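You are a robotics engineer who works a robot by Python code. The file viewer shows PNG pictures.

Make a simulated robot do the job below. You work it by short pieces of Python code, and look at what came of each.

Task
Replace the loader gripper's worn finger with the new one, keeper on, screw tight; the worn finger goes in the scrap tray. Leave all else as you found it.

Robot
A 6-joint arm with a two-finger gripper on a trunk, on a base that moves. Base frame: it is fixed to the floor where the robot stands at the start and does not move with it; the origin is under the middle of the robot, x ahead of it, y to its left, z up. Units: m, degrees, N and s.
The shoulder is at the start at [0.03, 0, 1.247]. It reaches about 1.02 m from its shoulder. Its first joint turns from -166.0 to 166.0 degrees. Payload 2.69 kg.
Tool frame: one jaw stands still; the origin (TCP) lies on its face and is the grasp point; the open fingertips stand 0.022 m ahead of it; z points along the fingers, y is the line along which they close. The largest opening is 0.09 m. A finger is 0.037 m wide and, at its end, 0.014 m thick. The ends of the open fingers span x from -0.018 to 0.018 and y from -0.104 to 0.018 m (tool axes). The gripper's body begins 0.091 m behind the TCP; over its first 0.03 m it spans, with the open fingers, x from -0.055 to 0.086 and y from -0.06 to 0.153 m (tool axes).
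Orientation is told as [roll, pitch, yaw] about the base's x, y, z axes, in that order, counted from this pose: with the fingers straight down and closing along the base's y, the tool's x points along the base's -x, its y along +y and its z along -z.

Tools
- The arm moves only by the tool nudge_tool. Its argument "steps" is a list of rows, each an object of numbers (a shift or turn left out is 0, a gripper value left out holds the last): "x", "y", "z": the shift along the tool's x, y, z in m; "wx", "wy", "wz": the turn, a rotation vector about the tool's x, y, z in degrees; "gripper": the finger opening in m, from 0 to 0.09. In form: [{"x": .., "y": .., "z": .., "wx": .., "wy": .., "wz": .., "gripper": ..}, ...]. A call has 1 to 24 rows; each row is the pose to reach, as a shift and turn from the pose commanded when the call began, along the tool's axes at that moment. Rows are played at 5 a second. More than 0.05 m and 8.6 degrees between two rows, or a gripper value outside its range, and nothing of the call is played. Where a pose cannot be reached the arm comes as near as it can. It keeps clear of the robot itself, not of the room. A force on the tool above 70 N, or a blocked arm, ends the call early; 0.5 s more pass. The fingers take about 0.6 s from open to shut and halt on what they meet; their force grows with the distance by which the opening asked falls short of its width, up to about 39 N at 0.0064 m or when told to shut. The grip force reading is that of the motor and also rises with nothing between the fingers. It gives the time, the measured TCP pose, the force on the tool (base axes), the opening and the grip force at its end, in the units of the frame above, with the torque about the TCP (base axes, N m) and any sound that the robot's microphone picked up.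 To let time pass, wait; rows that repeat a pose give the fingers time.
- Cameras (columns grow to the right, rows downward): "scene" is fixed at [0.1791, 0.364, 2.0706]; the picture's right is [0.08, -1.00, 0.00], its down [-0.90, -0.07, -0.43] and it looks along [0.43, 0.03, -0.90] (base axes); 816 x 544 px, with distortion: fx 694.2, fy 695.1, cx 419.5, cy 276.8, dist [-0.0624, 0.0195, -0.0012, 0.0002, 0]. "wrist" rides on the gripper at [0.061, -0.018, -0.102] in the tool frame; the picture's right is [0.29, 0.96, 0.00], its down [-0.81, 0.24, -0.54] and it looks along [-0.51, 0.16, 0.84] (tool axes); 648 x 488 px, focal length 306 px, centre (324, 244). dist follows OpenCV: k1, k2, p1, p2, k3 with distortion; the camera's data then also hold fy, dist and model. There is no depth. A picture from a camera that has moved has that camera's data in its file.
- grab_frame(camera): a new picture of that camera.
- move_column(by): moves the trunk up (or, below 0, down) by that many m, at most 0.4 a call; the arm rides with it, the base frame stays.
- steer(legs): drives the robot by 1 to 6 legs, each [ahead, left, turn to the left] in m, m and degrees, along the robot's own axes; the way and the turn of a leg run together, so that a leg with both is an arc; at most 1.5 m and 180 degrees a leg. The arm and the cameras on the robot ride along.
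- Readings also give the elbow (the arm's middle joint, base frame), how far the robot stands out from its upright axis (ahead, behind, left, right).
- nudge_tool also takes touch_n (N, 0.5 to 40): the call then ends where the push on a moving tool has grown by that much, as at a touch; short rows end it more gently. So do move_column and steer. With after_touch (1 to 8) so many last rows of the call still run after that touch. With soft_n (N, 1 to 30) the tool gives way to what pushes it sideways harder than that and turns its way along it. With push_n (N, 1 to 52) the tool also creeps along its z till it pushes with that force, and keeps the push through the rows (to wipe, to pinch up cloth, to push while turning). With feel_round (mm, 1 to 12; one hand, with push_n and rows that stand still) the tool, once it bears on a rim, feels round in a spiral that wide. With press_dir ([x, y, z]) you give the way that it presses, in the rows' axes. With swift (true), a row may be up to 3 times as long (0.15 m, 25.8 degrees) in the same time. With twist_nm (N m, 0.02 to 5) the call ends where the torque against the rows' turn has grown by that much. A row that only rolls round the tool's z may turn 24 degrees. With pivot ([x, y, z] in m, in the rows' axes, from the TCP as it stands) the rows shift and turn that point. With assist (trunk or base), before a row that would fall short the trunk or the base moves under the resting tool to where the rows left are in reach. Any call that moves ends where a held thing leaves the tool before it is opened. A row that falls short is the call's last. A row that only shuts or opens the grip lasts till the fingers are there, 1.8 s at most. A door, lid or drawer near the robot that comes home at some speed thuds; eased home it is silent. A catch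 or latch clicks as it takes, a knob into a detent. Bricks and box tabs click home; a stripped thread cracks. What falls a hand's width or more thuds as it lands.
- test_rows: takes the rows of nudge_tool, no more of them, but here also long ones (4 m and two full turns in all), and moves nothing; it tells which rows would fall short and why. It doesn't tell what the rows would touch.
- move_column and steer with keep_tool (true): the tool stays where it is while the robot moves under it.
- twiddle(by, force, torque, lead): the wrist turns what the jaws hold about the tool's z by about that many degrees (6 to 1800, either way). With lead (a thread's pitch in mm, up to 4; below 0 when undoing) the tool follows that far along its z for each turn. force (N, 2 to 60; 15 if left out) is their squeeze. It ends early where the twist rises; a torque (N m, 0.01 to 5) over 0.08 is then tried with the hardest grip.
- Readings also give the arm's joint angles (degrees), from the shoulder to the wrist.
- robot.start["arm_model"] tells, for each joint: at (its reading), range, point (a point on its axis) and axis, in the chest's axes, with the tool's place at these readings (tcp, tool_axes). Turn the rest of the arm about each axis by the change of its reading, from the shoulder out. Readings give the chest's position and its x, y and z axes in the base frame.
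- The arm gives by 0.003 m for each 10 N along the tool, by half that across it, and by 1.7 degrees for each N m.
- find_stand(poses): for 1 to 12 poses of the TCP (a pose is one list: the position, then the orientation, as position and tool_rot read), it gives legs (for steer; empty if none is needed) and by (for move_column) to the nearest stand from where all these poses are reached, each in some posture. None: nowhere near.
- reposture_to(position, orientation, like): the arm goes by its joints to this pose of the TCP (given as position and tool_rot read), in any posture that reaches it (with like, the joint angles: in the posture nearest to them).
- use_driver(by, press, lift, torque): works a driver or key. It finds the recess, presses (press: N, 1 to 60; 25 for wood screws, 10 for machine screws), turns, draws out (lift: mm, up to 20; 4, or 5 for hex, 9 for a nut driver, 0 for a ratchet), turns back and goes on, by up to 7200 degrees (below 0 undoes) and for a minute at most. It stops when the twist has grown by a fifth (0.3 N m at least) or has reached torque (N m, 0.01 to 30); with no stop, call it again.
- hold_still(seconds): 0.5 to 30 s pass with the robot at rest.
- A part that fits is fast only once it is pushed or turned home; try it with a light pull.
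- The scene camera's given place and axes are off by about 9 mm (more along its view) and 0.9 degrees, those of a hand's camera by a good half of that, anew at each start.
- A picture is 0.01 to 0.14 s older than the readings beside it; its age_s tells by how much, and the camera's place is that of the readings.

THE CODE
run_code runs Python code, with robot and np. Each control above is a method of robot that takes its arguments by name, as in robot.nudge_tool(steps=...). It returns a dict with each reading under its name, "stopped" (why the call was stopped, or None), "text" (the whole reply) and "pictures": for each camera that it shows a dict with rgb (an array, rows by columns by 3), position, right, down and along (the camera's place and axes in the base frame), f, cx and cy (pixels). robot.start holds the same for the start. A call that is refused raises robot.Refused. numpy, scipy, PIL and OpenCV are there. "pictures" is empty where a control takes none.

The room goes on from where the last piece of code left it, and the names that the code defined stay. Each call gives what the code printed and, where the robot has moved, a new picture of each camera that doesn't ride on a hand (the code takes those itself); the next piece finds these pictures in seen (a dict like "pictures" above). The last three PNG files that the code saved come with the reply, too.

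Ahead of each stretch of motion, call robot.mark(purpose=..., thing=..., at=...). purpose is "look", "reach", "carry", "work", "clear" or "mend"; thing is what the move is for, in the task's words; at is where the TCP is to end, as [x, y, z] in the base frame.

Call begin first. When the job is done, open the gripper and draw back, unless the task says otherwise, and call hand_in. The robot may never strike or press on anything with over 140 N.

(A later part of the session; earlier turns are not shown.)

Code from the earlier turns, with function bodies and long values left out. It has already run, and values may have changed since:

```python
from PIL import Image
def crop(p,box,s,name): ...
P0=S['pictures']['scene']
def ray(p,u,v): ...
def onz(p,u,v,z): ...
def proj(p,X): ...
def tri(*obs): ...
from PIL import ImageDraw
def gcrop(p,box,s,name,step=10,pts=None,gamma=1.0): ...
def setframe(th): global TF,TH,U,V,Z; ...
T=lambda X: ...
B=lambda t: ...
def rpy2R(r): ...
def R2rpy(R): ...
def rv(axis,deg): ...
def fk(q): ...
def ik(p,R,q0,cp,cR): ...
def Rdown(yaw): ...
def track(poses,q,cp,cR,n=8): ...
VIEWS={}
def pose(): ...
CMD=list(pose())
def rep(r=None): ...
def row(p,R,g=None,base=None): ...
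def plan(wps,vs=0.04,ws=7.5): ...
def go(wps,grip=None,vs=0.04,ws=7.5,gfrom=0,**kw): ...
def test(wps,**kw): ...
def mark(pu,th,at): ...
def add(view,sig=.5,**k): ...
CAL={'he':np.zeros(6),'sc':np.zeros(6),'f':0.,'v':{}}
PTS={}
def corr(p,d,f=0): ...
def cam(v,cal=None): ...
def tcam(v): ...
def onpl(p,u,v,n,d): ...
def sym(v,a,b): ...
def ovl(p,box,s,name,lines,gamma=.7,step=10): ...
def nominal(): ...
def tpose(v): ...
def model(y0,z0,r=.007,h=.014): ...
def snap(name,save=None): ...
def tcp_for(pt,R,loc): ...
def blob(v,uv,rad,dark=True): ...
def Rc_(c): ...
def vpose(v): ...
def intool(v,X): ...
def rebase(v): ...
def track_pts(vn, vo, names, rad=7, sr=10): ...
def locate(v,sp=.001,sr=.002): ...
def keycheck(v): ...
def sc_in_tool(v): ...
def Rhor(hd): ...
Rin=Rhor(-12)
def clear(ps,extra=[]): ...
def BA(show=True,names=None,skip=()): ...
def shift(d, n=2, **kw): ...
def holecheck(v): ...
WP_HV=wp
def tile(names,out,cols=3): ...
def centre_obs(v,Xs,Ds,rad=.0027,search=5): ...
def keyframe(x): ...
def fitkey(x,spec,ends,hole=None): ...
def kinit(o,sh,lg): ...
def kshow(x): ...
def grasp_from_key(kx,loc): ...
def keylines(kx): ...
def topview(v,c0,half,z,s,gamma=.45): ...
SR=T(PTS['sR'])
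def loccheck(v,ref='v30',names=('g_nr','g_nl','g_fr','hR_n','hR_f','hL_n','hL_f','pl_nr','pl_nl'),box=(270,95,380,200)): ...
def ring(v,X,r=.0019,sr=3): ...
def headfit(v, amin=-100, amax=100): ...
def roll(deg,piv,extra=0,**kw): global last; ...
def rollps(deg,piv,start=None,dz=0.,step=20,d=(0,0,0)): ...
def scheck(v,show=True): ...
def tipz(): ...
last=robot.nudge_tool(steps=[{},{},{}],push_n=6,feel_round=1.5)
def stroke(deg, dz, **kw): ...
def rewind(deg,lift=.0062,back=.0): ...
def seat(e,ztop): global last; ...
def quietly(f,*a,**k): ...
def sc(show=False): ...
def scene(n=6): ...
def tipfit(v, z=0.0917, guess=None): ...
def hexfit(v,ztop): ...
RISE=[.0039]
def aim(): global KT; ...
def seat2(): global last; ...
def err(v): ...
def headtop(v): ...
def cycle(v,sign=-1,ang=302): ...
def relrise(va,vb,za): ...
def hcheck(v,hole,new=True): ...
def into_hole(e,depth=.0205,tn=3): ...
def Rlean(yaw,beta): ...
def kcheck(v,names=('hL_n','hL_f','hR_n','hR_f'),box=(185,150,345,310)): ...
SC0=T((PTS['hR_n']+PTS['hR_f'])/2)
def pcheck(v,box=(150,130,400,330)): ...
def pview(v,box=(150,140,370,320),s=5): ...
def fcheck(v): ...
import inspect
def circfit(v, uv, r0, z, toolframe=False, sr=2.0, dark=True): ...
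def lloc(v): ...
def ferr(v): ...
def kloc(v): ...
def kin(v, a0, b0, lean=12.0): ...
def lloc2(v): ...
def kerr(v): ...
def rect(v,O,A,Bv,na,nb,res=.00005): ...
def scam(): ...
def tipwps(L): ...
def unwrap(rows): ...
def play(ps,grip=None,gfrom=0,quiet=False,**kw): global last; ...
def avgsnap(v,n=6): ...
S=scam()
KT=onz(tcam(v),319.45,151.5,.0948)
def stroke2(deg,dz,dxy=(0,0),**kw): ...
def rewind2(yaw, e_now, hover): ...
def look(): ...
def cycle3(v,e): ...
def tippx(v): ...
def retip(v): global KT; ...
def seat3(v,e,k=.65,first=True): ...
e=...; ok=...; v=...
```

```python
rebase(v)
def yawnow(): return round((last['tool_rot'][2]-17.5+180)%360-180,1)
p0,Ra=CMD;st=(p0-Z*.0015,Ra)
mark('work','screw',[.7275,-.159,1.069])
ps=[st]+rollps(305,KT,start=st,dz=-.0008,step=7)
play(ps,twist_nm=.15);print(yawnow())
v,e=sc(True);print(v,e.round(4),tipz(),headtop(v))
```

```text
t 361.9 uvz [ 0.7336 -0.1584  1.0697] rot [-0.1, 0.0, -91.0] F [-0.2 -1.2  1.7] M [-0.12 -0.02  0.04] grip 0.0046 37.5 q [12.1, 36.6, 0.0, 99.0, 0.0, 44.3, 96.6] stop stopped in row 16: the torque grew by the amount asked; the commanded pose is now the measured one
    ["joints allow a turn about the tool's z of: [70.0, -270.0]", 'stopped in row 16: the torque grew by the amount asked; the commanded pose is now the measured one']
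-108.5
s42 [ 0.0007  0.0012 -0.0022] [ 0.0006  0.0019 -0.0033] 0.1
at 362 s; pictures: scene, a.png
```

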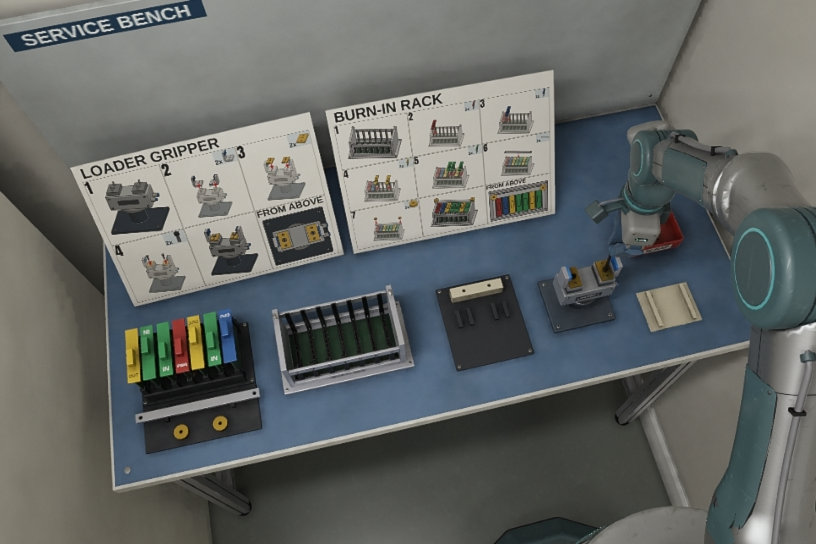

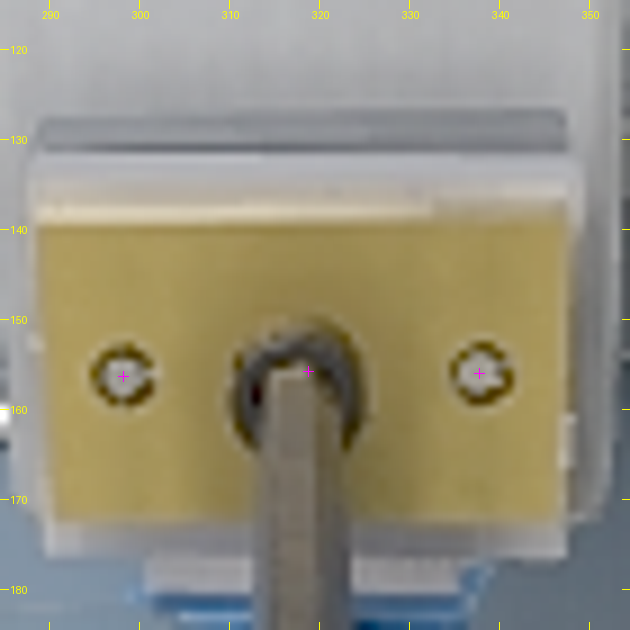

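```python
k_=intool(v,B([SC0[0],SC0[1],SR[2]+e[2]]));print(k_);KT=np.array([(KT[0]+2*k_[0])/3,-.0033,KT[2]]);e=err(v);print(KT,e)
rebase(v);p0,Ra=CMD;st=(p0-Z*.002-B([e[0],e[1],0])*.7,Ra)
ps=[st]+rollps(44,KT,start=st,dz=-.0002,step=2)
play(ps,twist_nm=.7);print(yawnow())
v,e=sc(True);print(v,e.round(4),tipz(),headtop(v))
gcrop(VIEWS[v],(260,120,370,300),5,'b.png',gamma=.55)
```

```text
[ 0.0036 -0.0033  0.0946]
[ 0.004  -0.0033  0.0946] [ 0.0001  0.0004 -0.0022]
t 366.8 uvz [ 0.7291 -0.1596  1.0697] rot [-0.5, 0.4, -133.5] F [-2.7 -1.3  6.7] M [ 0.2  -0.12  0.59] grip 0.0055 37.0 q [12.5, 36.2, 0.0, 99.8, 0.9, 43.9, 138.1] stop None
    ["joints allow a turn about the tool's z of: [30.0, -310.0]"]
-151.0
s43 [-0.0006  0.0005 -0.0024] [-0.0011 -0.0003 -0.0022] -0.4
at 367 s; pictures: scene, a.png, b.png
```

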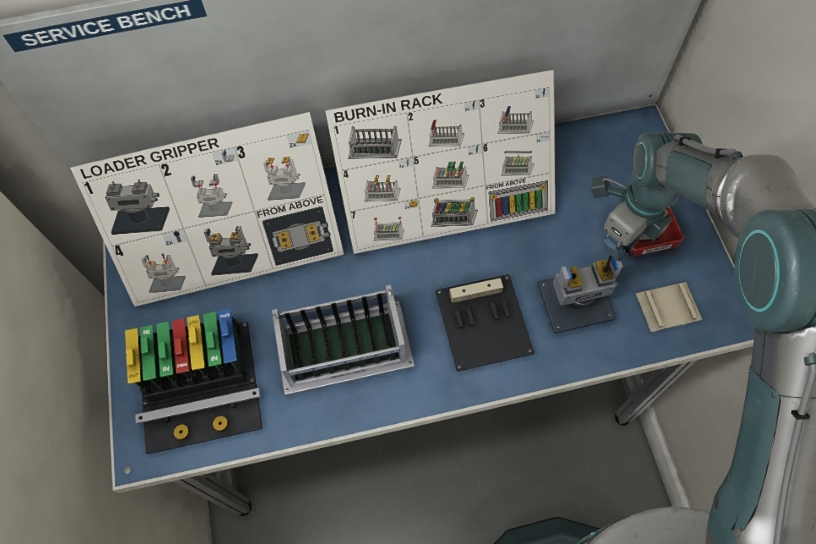

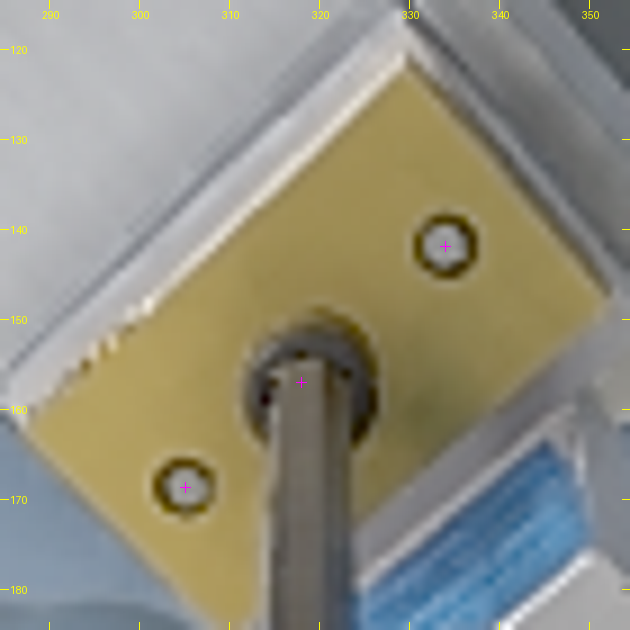

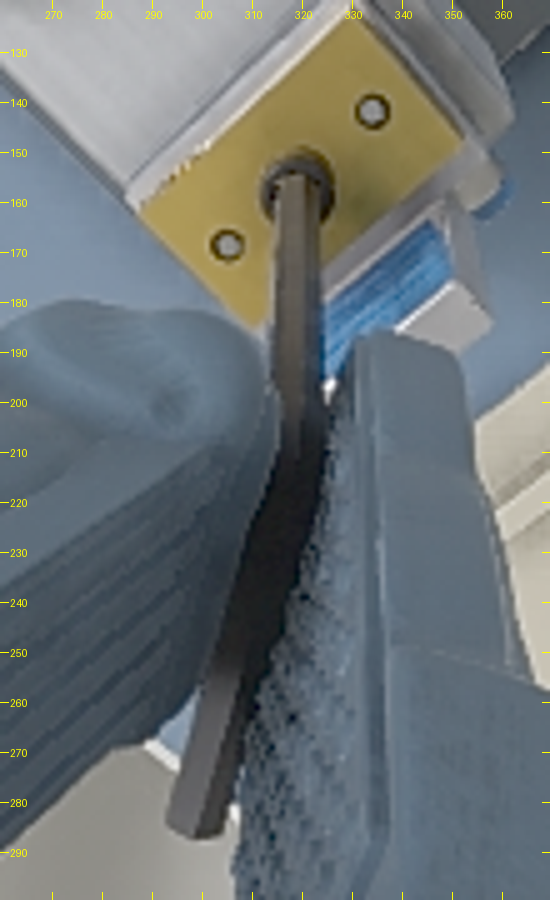

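```python
play(rollps(13,KT,step=2)+[rollps(13,KT,step=2)[-1]]*2,twist_nm=.35);print(yawnow())
v,e=sc(True);print(v,e.round(4),tipz(),headtop(v))
gcrop(VIEWS[v],(260,120,370,300),5,'b.png',gamma=.55)
```

```text
t 369.2 uvz [ 0.7271 -0.1586  1.0681] rot [-0.5, -0.2, -146.7] F [-4.  -1.   6.5] M [ 0.15 -0.07  0.74] grip 0.0061 38.3 q [12.3, 36.3, 0.0, 99.8, 0.5, 44.1, 151.6] stop None
    ['mean force: [-3.78, -3.06, 6.9]', "joints allow a turn about the tool's z of: [20.0, -320.0]"]
-164.2
s44 [-0.0015  0.0003 -0.0034] [-0.0016  0.0006 -0.0038] -1.2
at 369 s; pictures: scene, a.png, b.png
```

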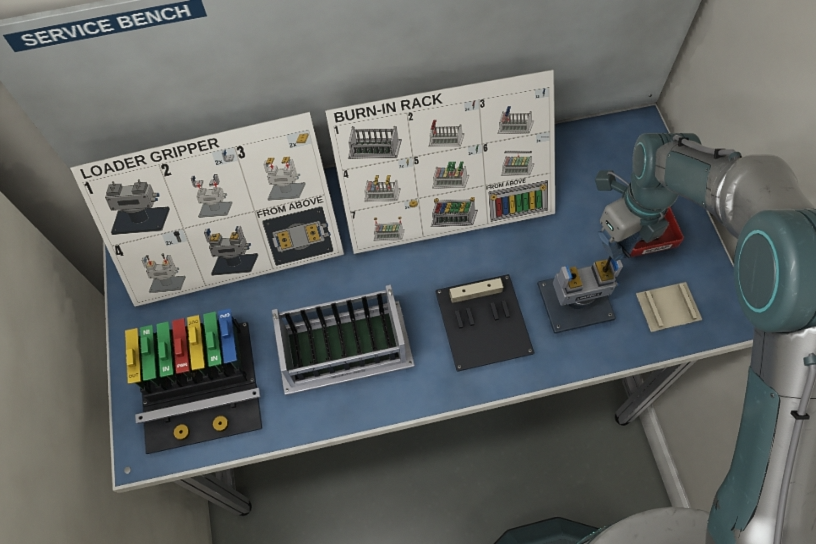

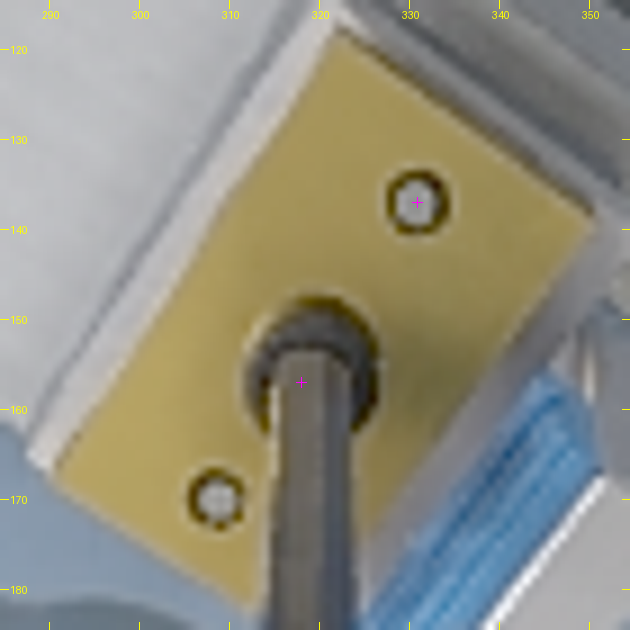

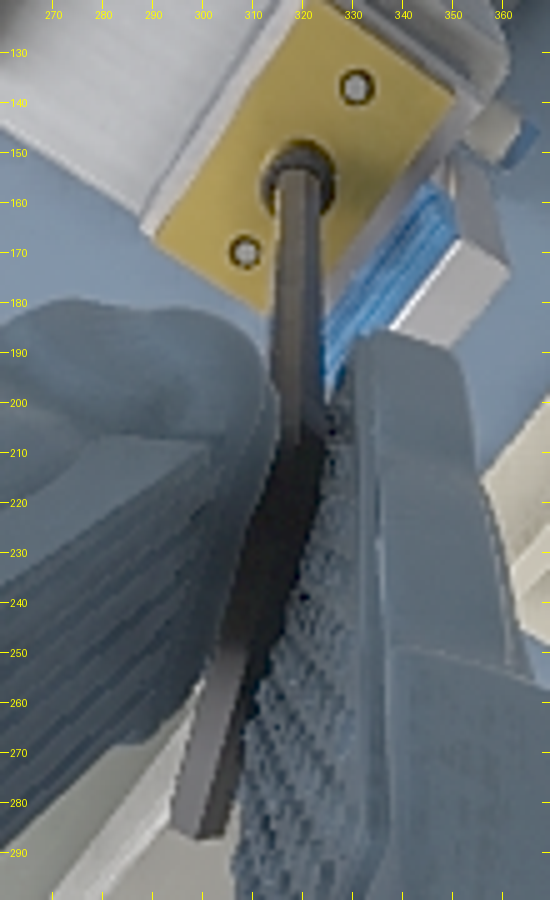

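```python
ps=rollps(11,KT,step=2,d=(.0003,-.0003,0))
play(ps+[ps[-1]]*2,twist_nm=.35);print(yawnow())
v,e=sc(True);print(v,e.round(4),tipz(),headtop(v))
gcrop(VIEWS[v],(260,120,370,300),5,'b.png',gamma=.55)
```

```text
t 371.1 uvz [ 0.7258 -0.1584  1.0689] rot [-0.6, -0.1, -157.5] F [-5.  -1.   4.8] M [ 0.17 -0.18  0.87] grip 0.0061 37.3 q [12.3, 36.1, 0.0, 100.2, 0.8, 43.9, 162.2] stop None
    ['mean force: [-3.96, -3.33, 5.19]', "joints allow a turn about the tool's z of: [0.0, -330.0]"]
-175.0
s45 [-0.0017  0.0008 -0.0031] [-0.0016  0.0003 -0.0033] -1.0
at 371 s; pictures: scene, a.png, b.png
```

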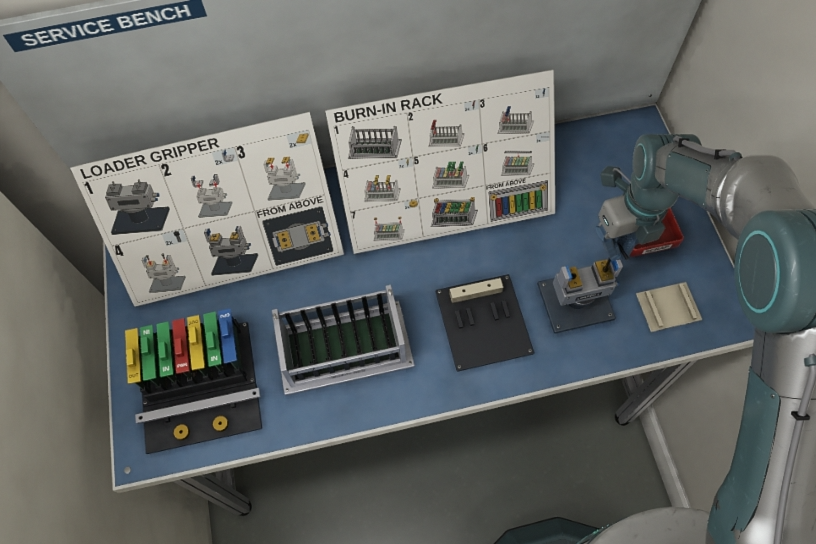

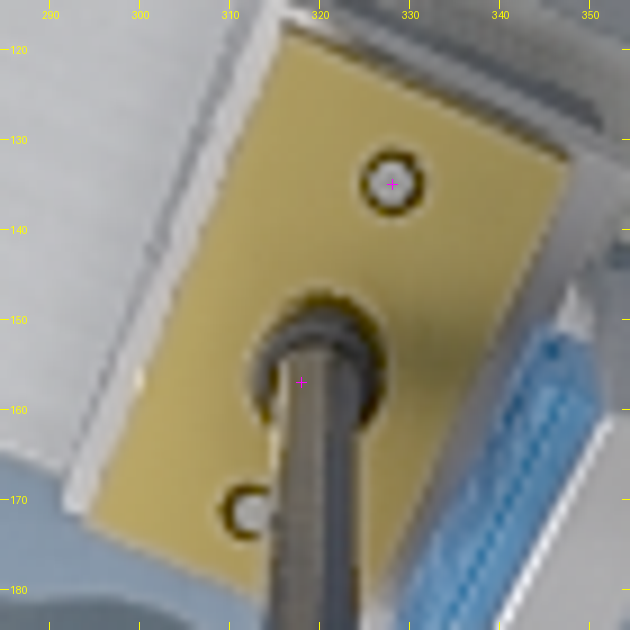

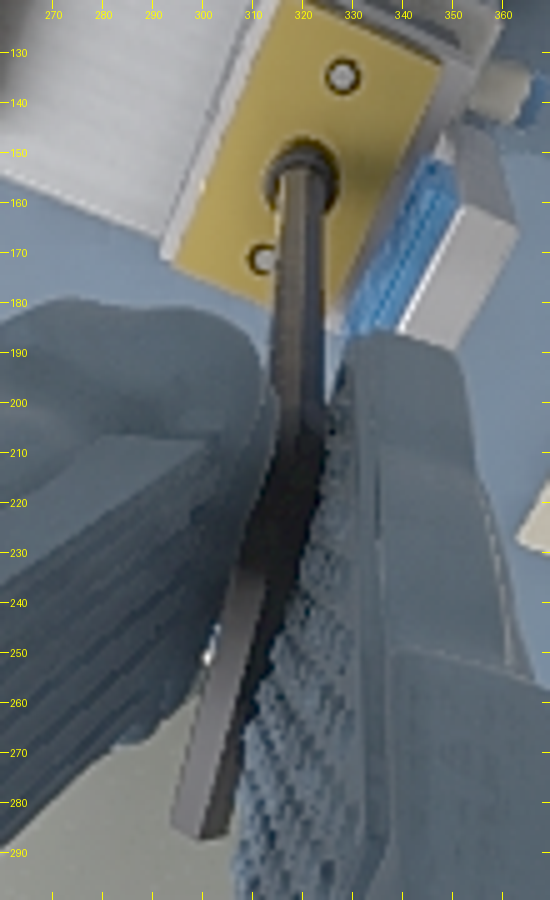

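```python
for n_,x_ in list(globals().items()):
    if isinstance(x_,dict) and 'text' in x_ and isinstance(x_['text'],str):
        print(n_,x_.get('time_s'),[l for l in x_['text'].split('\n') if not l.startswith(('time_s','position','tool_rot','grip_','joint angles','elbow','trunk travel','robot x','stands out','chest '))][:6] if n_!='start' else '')
print([k for k in VIEWS])
for vv in VIEWS:
    if vv in('v27','v28','v29','v30','v31','v32','v33') or (vv[0]=='s' and vv[1:].isdigit() and int(vv[1:])<8):
        p,R=vpose(vv);print(vv,T(p),round((R2rpy(R)[2]-17.5+180)%360-180,1),VIEWS[vv].get('grip'))
gcrop(S,(70,110,350,310),4.5,'a.png',step=50)
```

```text
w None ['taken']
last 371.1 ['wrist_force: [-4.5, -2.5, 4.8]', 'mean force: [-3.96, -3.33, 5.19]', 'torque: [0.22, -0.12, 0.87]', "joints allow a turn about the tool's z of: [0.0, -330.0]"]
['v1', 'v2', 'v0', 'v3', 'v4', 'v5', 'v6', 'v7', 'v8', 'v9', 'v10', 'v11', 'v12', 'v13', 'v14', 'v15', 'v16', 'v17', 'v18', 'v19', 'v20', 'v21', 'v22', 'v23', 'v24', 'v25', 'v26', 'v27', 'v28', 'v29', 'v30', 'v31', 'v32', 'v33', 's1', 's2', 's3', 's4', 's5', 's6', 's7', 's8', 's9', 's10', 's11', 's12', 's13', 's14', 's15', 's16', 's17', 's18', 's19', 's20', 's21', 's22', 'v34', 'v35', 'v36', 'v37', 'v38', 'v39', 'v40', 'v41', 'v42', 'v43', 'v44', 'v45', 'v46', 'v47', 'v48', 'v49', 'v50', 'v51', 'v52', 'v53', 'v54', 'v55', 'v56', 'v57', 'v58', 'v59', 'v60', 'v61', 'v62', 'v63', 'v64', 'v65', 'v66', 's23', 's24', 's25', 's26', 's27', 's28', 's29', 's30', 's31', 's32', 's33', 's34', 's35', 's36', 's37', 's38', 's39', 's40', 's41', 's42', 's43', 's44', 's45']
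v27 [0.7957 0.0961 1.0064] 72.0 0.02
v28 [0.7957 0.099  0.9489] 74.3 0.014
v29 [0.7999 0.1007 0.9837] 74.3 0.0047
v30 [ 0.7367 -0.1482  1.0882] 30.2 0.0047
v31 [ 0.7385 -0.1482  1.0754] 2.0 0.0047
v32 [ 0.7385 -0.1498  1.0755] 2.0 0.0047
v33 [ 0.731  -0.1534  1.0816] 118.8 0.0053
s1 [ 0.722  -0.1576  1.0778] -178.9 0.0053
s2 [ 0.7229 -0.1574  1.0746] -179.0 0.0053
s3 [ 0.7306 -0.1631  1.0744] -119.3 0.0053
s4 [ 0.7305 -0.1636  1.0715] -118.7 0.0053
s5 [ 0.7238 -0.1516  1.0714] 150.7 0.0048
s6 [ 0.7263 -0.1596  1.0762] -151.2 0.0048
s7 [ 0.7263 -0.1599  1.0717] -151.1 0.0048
at 371 s; pictures: a.png
```

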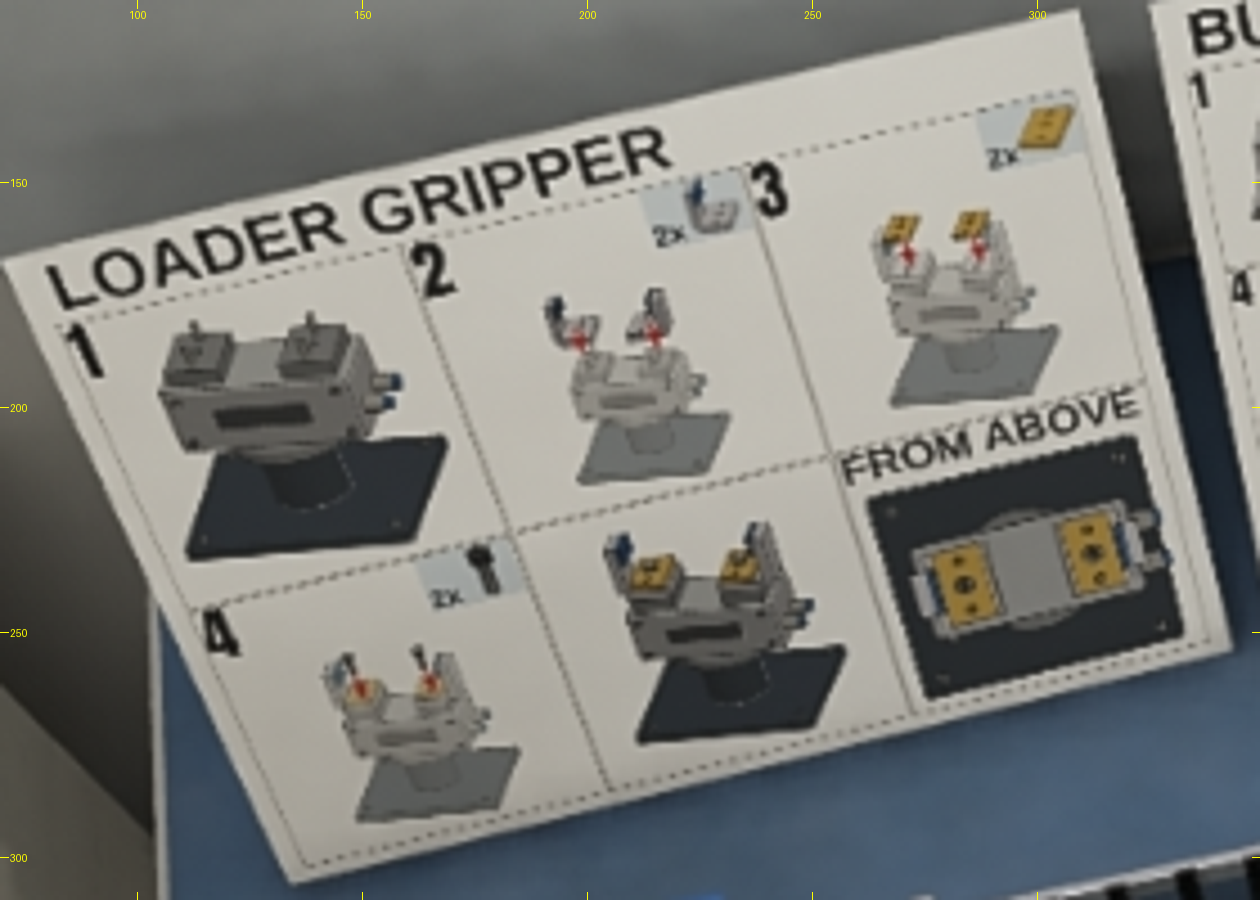

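```python
vs_=['v17','v18','v19','v20','v21','v22','v23','v24','v25','v26','v27','v28']
im=Image.new('RGB',(1728,975))
for i,vv in enumerate(vs_):
    t=Image.fromarray((255*(VIEWS[vv]['rgb']/255.)**.7).astype(np.uint8)).crop((100,80,532,405));ImageDraw.Draw(t).text((5,5),vv,fill=(255,255,0));im.paste(t,(432*(i%4),325*(i//4)))
    p,R=vpose(vv);print(vv,T(p),'z',T(R[:,2]).round(2),'y',T(R[:,1]).round(2),VIEWS[vv].get('grip'))
im.save('a.png')
for p,R in WP_HV: print(np.round(p,3),'z',T(R[:,2]).round(2),'x',T(R[:,0]).round(2))
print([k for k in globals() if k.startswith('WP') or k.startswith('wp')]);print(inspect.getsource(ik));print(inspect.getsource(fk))
gcrop(P0,(560,170,790,380),4.5,'b.png',step=50)
```

```text
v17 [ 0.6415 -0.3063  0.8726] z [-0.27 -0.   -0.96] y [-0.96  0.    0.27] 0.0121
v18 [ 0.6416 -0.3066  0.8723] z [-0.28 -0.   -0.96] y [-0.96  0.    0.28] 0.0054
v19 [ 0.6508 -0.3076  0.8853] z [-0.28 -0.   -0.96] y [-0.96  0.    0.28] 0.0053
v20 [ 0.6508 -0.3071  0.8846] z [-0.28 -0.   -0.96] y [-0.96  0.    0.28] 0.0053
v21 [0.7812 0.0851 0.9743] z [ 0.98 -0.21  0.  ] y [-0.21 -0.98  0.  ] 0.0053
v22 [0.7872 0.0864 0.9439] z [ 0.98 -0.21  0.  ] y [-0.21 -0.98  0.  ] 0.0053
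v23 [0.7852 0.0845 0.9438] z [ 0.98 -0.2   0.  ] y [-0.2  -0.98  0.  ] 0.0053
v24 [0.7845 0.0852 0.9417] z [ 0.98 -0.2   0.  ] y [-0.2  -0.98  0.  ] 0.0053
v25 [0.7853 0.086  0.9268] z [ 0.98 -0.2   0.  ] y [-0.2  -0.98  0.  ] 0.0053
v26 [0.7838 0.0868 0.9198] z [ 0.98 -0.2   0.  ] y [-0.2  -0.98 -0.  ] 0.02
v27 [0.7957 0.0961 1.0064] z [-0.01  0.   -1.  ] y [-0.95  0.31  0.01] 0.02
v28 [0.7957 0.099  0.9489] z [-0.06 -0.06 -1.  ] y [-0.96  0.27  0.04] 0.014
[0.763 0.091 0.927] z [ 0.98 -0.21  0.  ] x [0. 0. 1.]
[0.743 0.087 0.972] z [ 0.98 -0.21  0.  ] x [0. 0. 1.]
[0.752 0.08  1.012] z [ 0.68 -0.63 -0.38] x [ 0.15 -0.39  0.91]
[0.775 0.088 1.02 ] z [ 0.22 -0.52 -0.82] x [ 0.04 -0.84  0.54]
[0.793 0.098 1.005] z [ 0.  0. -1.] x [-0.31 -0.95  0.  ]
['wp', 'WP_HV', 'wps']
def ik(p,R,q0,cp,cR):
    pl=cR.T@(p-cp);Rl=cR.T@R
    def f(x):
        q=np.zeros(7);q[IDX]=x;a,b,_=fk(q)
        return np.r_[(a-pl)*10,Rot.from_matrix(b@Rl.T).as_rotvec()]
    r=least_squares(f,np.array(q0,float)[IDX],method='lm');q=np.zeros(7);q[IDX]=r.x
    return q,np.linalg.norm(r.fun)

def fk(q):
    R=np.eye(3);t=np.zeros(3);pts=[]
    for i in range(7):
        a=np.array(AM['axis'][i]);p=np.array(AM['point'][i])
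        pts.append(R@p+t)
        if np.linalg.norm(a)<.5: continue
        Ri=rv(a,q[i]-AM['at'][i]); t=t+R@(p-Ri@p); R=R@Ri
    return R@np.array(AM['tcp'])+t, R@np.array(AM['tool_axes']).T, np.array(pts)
at 371 s; pictures: a.png, b.png
```

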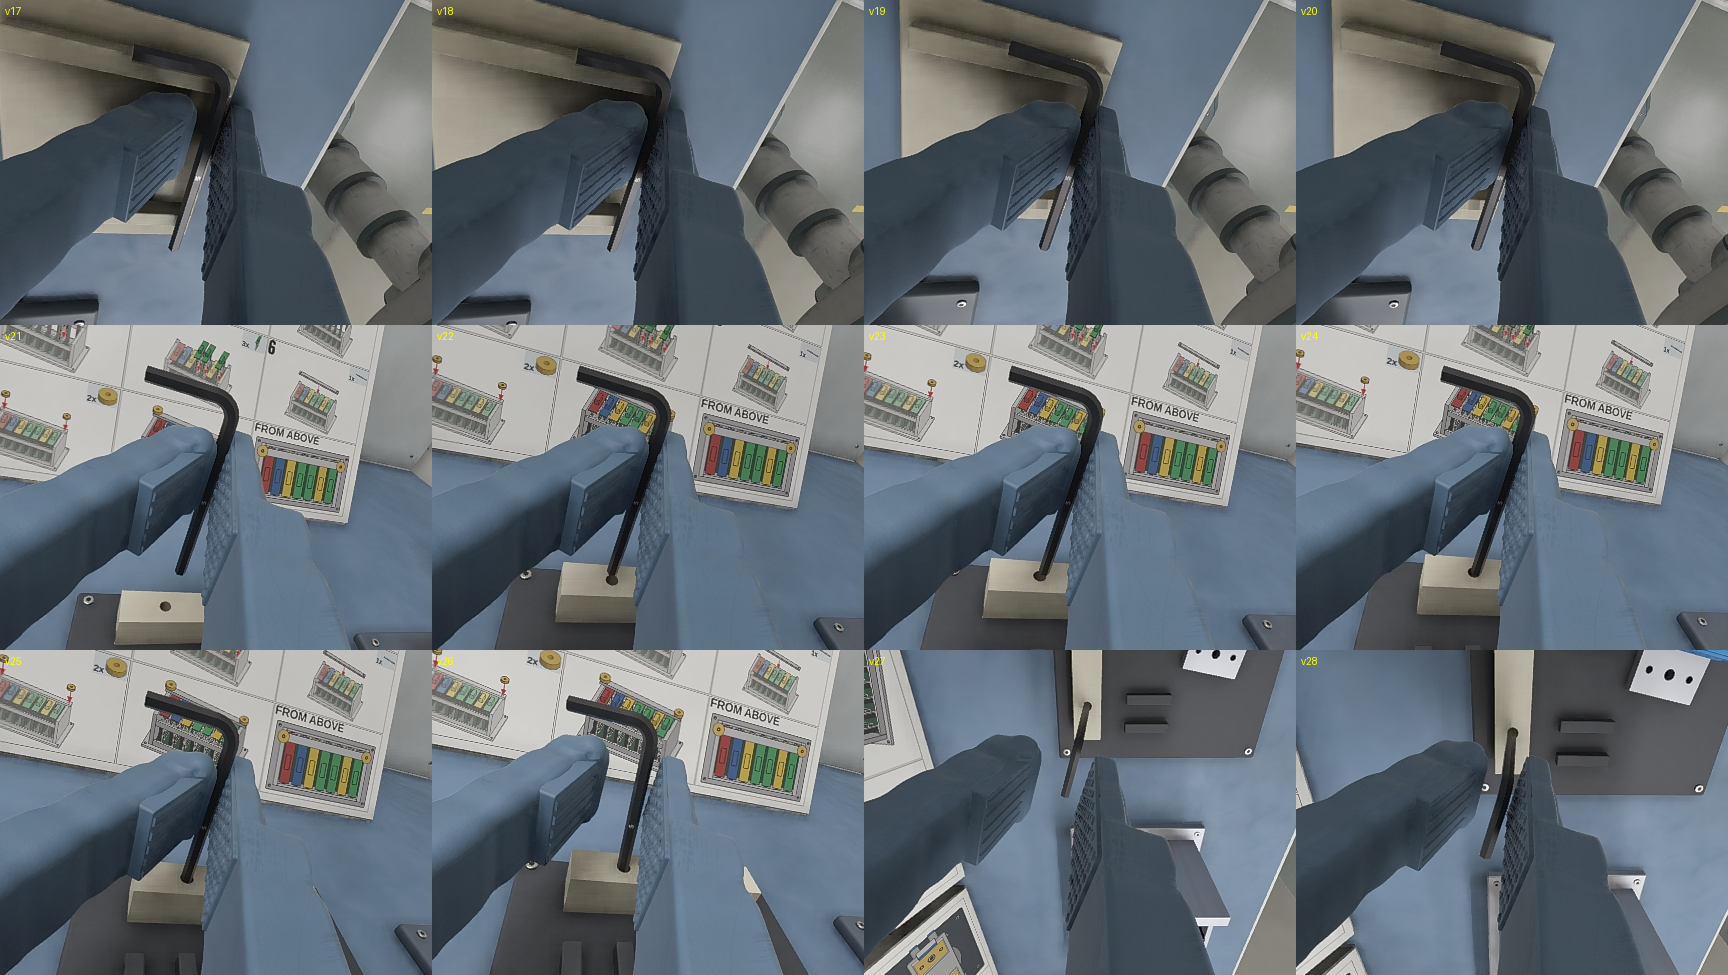

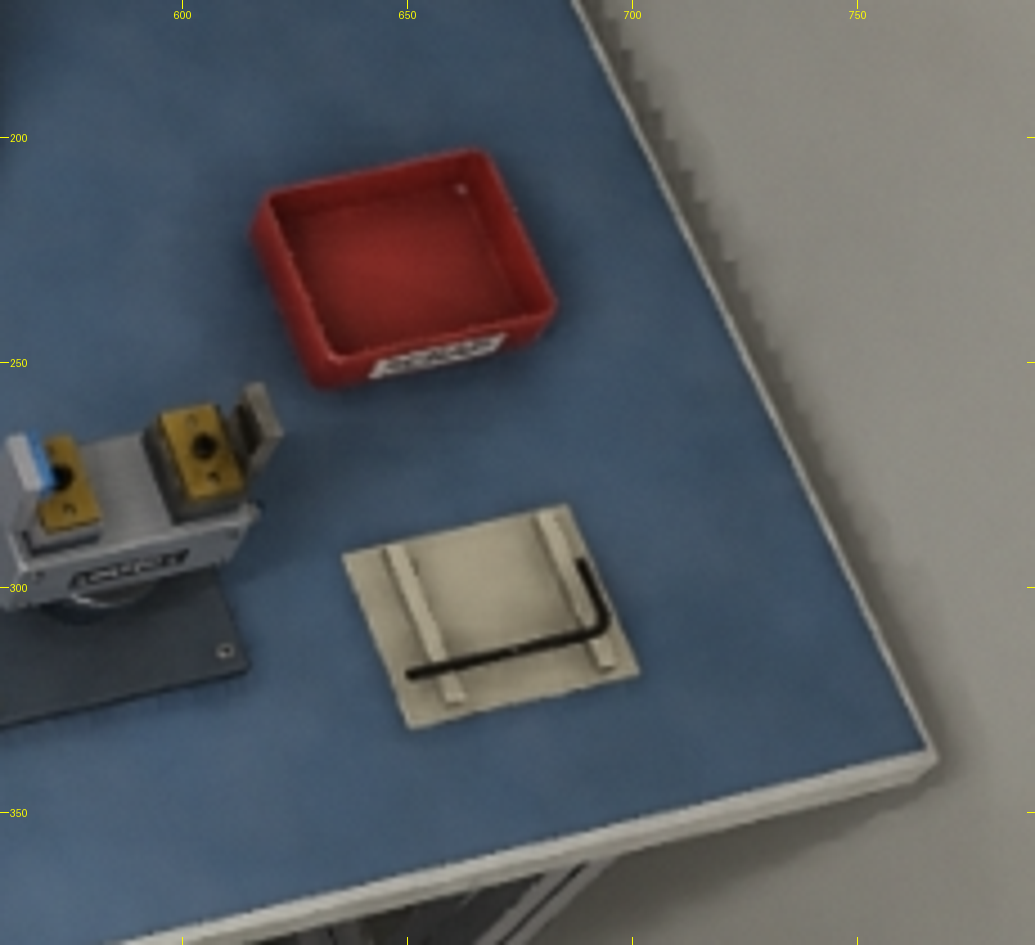

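```python
p0,Ra=CMD;tip=p0+Ra@KT;ps=[]
for ang,dz,f in((-3,.0003,.5),(-6,.0012,1),(-6.5,.003,1),(-6.5,.007,1),(-6.5,.014,1),(-6.5,.020,1)):
    Rn_=Ra@rv([0,0,1],ang);ps.append((tip+Z*dz+B([-.0006,-.0003,0])*f-Rn_@KT,Rn_))
mark('clear','screw',T(ps[-1][0]))
play(ps)
v,e=sc(True);avgsnap(v,4);print(e,headtop(v),hexfit(v,.9793),tippx(v))
gcrop(VIEWS[v],(260,110,370,300),5,'b.png',gamma=.55)
```

```text
t 372.8 uvz [ 0.7258 -0.16    1.0861] rot [-0.1, -0.2, -152.8] F [ 0.5 -0.2  0.4] M [-0.    0.05 -0.01] grip 0.0052 37.3 q [12.3, 34.4, 0.0, 99.9, 0.1, 45.6, 158.0] stop None
    ["joints allow a turn about the tool's z of: [10.0, -330.0]"]
[-0.0016 -0.0014  0.014 ] -1.2 (array([ 2.94,  0.  ,  0.51, -0.02, -0.09]), np.float64(42.9)) (np.float64(316.68), np.float64(155.63), np.float64(0.69))
at 373 s; pictures: scene, a.png, b.png
```

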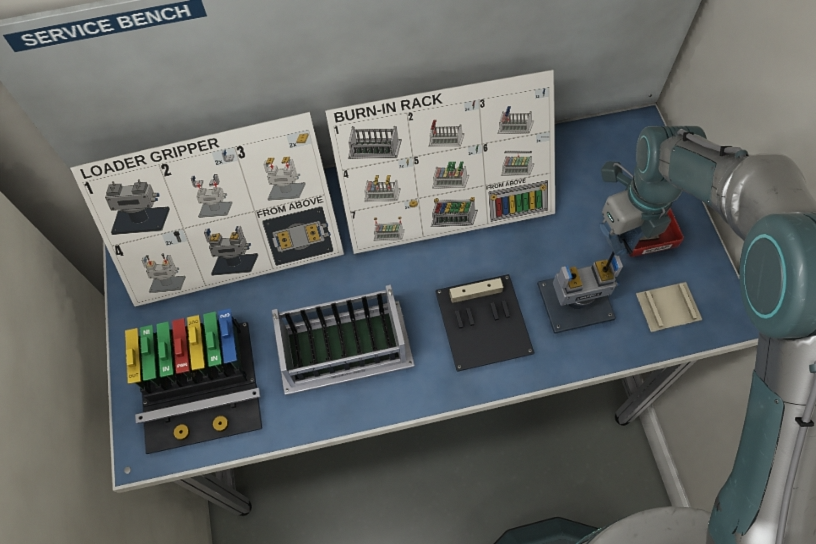

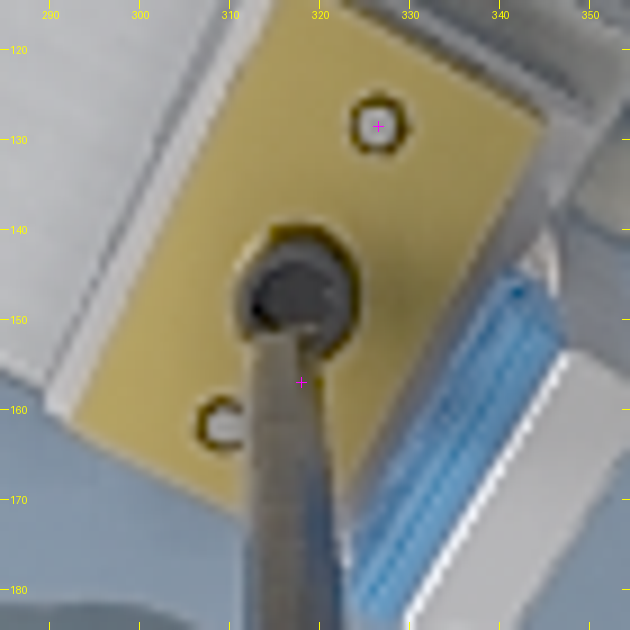

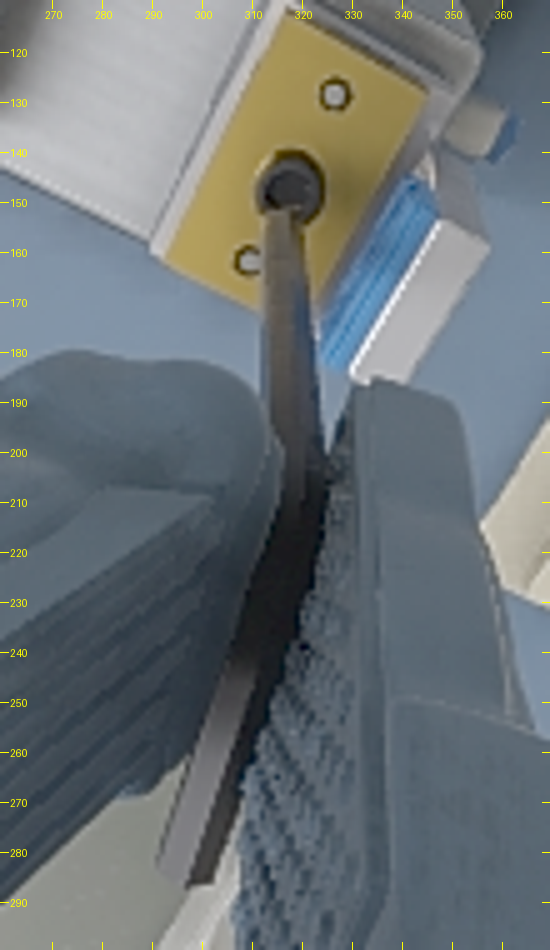

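```python
KT=onz(tcam(v),316.5,155.5,.0944);print(KT);rebase(v)
tip0=T(CMD[0]+CMD[1]@KT);hl=T(PTS['bh_l'])
W=tipwps([(tip0+[.002,.008,.022],Rdown(-162)),([.745,-.10,1.028],Rdown(-110)),([.770,-.02,1.018],Rdown(-35)),([.788,.055,.965],Rdown(40)),(hl+[-.0005,-.004,.035],Rdown(74)),(hl+[0,0,.008],Rdown(78))])
ps=plan(W,.024,18);ps+=[ps[-1]];clear(ps)
tx=robot.test_rows(steps=unwrap([row(p,R) for p,R in ps]))['text'];print(len(ps),tx)
def hloc(v,hole='bh_l'):
    g=snap(v);avgsnap(v,3);CAL['v'].pop(v,None)
    o={'bh_r':blob(v,proj(cam(v),PTS['bh_r'])[0],10)};add(v,.25,**o);quietly(locate,v)
    o.update(quietly(track_pts,v,'v27',['pl_fl','pl_nl'],rad=5,sr=5));add(v,.5,**{k:o[k] for k in o if k!='bh_r'});locate(v)
    p,R=vpose(v);e=T(p+R@KT-PTS[hole]);print(list(o),'tip-hole',e.round(4),tippx(v))
    gcrop(VIEWS[v],(298,135,338,180),16,'a.png',step=5,gamma=.5,pts=[proj(tcam(v),KT)[0],proj(cam(v),PTS[hole])[0]]);return e
if tx.startswith('every'):
    mark('carry','hex key',W[-1][0]-[0,0,.029]);play(ps,swift=True)
    e=hloc('v67')
```

```text
[ 0.0047 -0.0045  0.0944]
{'loader': np.float64(0.072), 'rack': np.float64(0.094), 'newf': np.float64(0.079), 'wall': np.float64(0.157), 'poster': np.float64(0.066), 'tray': np.float64(0.221)}
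18 every row is in reach
t 376.7 uvz [0.7891 0.092  0.9809] rot [0.1, -0.3, 95.3] F [ 0.4  0.2 -0.1] M [-0.01 -0.03  0.  ] grip 0.0052 37.3 q [-12.1, 50.7, 0.0, 87.3, 0.5, 41.7, -66.0] stop None
    ["joints allow a turn about the tool's z of: [230.0, -100.0]"]
v67 cam-tcp [0.7878 0.0932 0.9822] minus cmd mm [-2.2  1.6  1.3] deg [0.32 0.02 0.03] | read-cmd [-0.9  0.3  0. ]
loc v67 [ 0.2 -0.5  0.   0.4 -0.4  0.5] rms 0.21 tcp [0.7877 0.0927 0.9818] [ 0.07 -0.28 95.5 ]
['bh_r', 'pl_nl'] tip-hole [-0.0023  0.0016  0.0089] (np.float64(315.8), np.float64(155.6), np.float64(0.31))
at 377 s; pictures: scene, a.png
```

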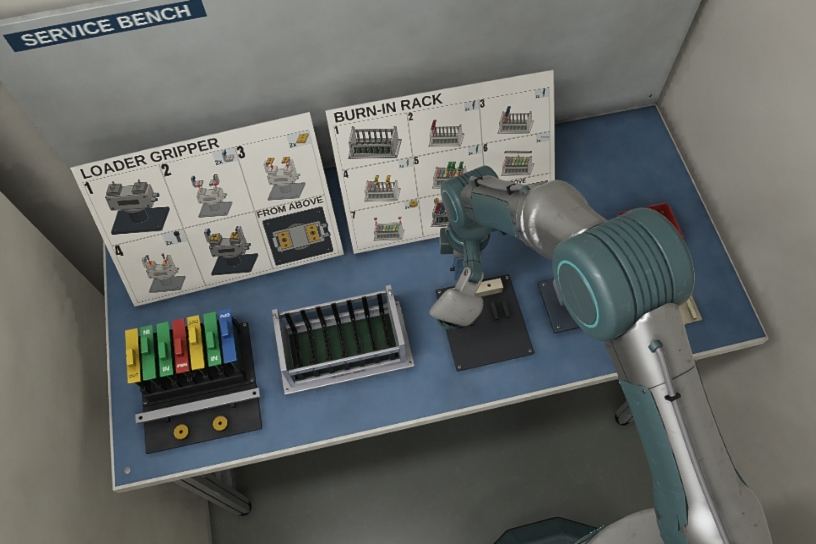

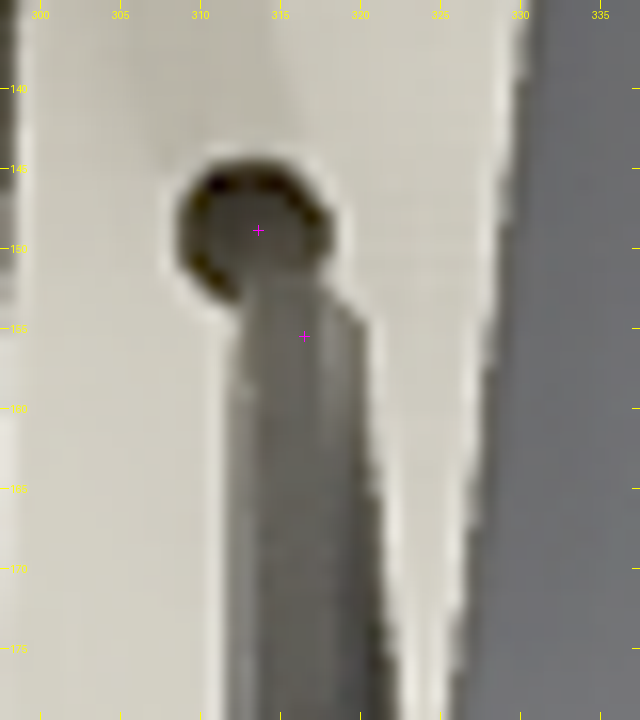

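```python
KT=onz(tcam('v67'),316.2,155.6,.0944)
shift([-e[0]*.4,-e[1]*.4,-.0052],n=2)
e=hloc('v68')
```

```text
t 378.1 uvz [0.7898 0.0917 0.9765] rot [0.2, -0.2, 95.9] F [-0.4  0.   0.3] M [ 0.01  0.02 -0.01] grip 0.0052 37.4 q [-12.0, 51.4, 0.0, 86.6, 0.4, 41.8, -66.6] stop None
    ["joints allow a turn about the tool's z of: [240.0, -100.0]"]
v68 cam-tcp [0.7902 0.0926 0.9758] minus cmd mm [-0.8  1.6  0.1] deg [0.25 0.22 0.46] | read-cmd [-1.1  0.7  0.8]
loc v68 [-0.3  0.1 -0.6 -0.1  0.1  0. ] rms 0.2 tcp [0.7905 0.0924 0.9764] [ 0.27 -0.21 95.97]
['bh_r', 'pl_nl'] tip-hole [0.0003 0.0013 0.0035] (np.float64(316.01), np.float64(153.6), np.float64(0.37))
at 378 s; pictures: scene, a.png
```

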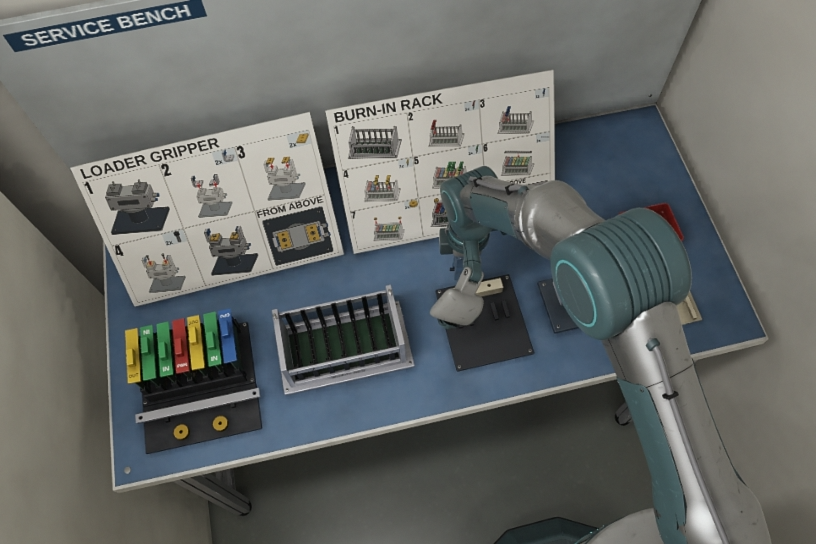

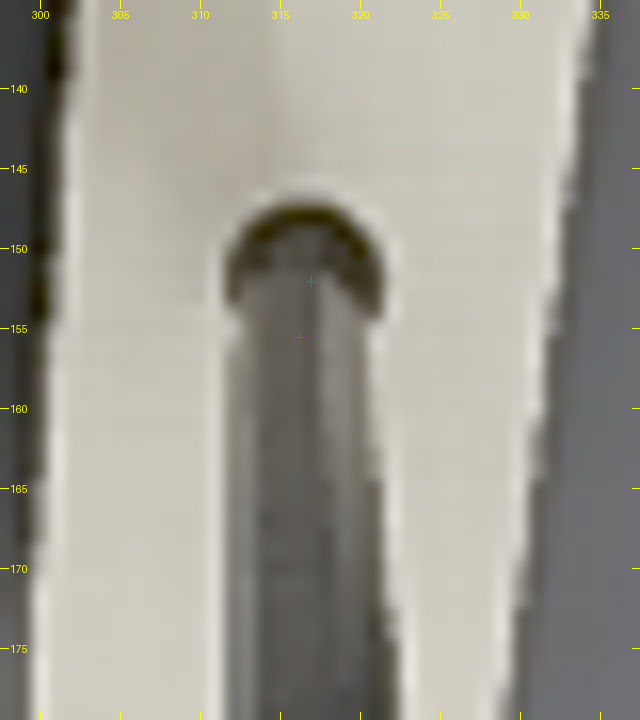

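```python
into_hole(np.array([0.,e[1]*1.35,e[2]]),depth=.021,tn=3.5)
e=hloc('v69')
```

```text
t 380.3 uvz [0.7898 0.0893 0.9499] rot [0.2, -0.4, 95.9] F [-0.3  1.  -1. ] M [ 0.07 -0.   -0.01] grip 0.0052 37.5 q [-11.8, 54.0, 0.0, 86.3, 0.6, 39.6, -67.0] stop None
    ["joints allow a turn about the tool's z of: [240.0, -100.0]"]
v69 cam-tcp [0.7908 0.0904 0.9521] minus cmd mm [-0.1  0.7  0.8] deg [0.31 0.12 0.45] | read-cmd [-1.1 -0.5 -1.3]
loc v69 [ 0.3 -0.2  0.5  0.2 -0.1 -0.1] rms 0.16 tcp [0.7905 0.0905 0.9515] [ 0.17 -0.26 95.95]
['bh_r', 'pl_nl'] tip-hole [ 0.0005 -0.0006 -0.0214] (np.float64(314.47), np.float64(162.8), np.float64(0.01))
at 380 s; pictures: scene, a.png
```

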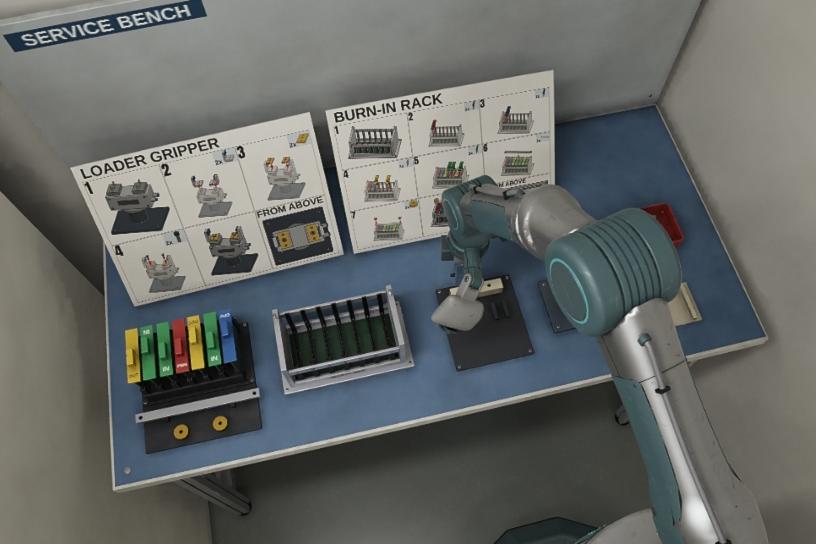

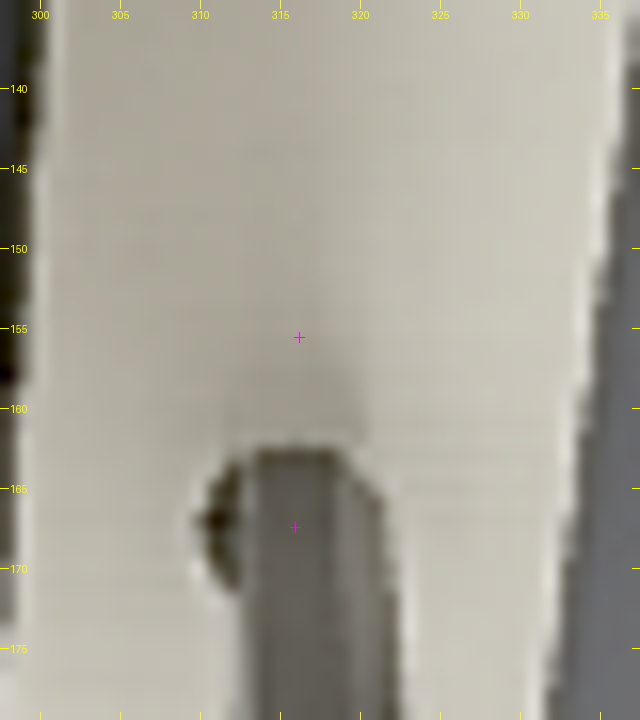

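```python
rebase('v69');p0,Ra=CMD;y_=Ra[:,1]
mark('clear','hex key',[.786,.094,1.0])
play([(p0,Ra),(p0,Ra),(p0+y_*.003+Z*.002,Ra),(p0+y_*.006+Z*.012,Ra),(p0+y_*.006+Z*.032,Ra),(p0+y_*.006+Z*.046,Ra)],grip=.024)
v='v70';e=hloc(v);S=scam()
Image.fromarray(VIEWS[v]['rgb']).resize((1296,976),Image.BICUBIC).save('a.png')
W=[(WP_HV[i][0],WP_HV[i][1]) for i in(3,2,1)]+[([.752,.091,.925],Rin)]
ps=plan(W);clear(ps);test(W)
```

```text
t 382.3 uvz [0.7855 0.0931 0.9959] rot [0.2, -0.4, 96.0] F [-0.7 -0.2  0.1] M [ 0.01 -0.01 -0.03] grip 0.0242 0.2 q [-12.2, 49.1, 0.0, 87.9, 0.5, 42.9, -66.5] stop None
    ["joints allow a turn about the tool's z of: [230.0, -100.0]"]
v70 cam-tcp [0.7837 0.0934 0.9969] minus cmd mm [-0.9  1.7 -0.6] deg [ 0.06 -0.05 -0.06] | read-cmd [ 0.8  1.5 -1.6]
loc v70 [-1.1 -0.3 -0.2  0.4 -0.6 -0.4] rms 0.11 tcp [0.7849 0.0931 0.9968] [ 0.08 -0.33 95.88]
['bh_r', 'pl_fl', 'pl_nl'] tip-hole [-0.005   0.0021  0.0239] (np.float64(317.56), np.float64(162.6), np.float64(0.02))
{'loader': np.float64(0.068), 'rack': np.float64(0.026), 'newf': np.float64(0.011), 'wall': np.float64(0.432), 'poster': np.float64(0.073), 'tray': np.float64(0.271)}
19 rows; qmin [ -34.   48.    0.   88. -140.   43.  -63.] qmax [-13.  77.   0. 120.  -5.  97.   7.] end [ -28.   77.    0.  113. -140.   97.    6.]
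every row is in reach
at 382 s; pictures: scene, a.png
```

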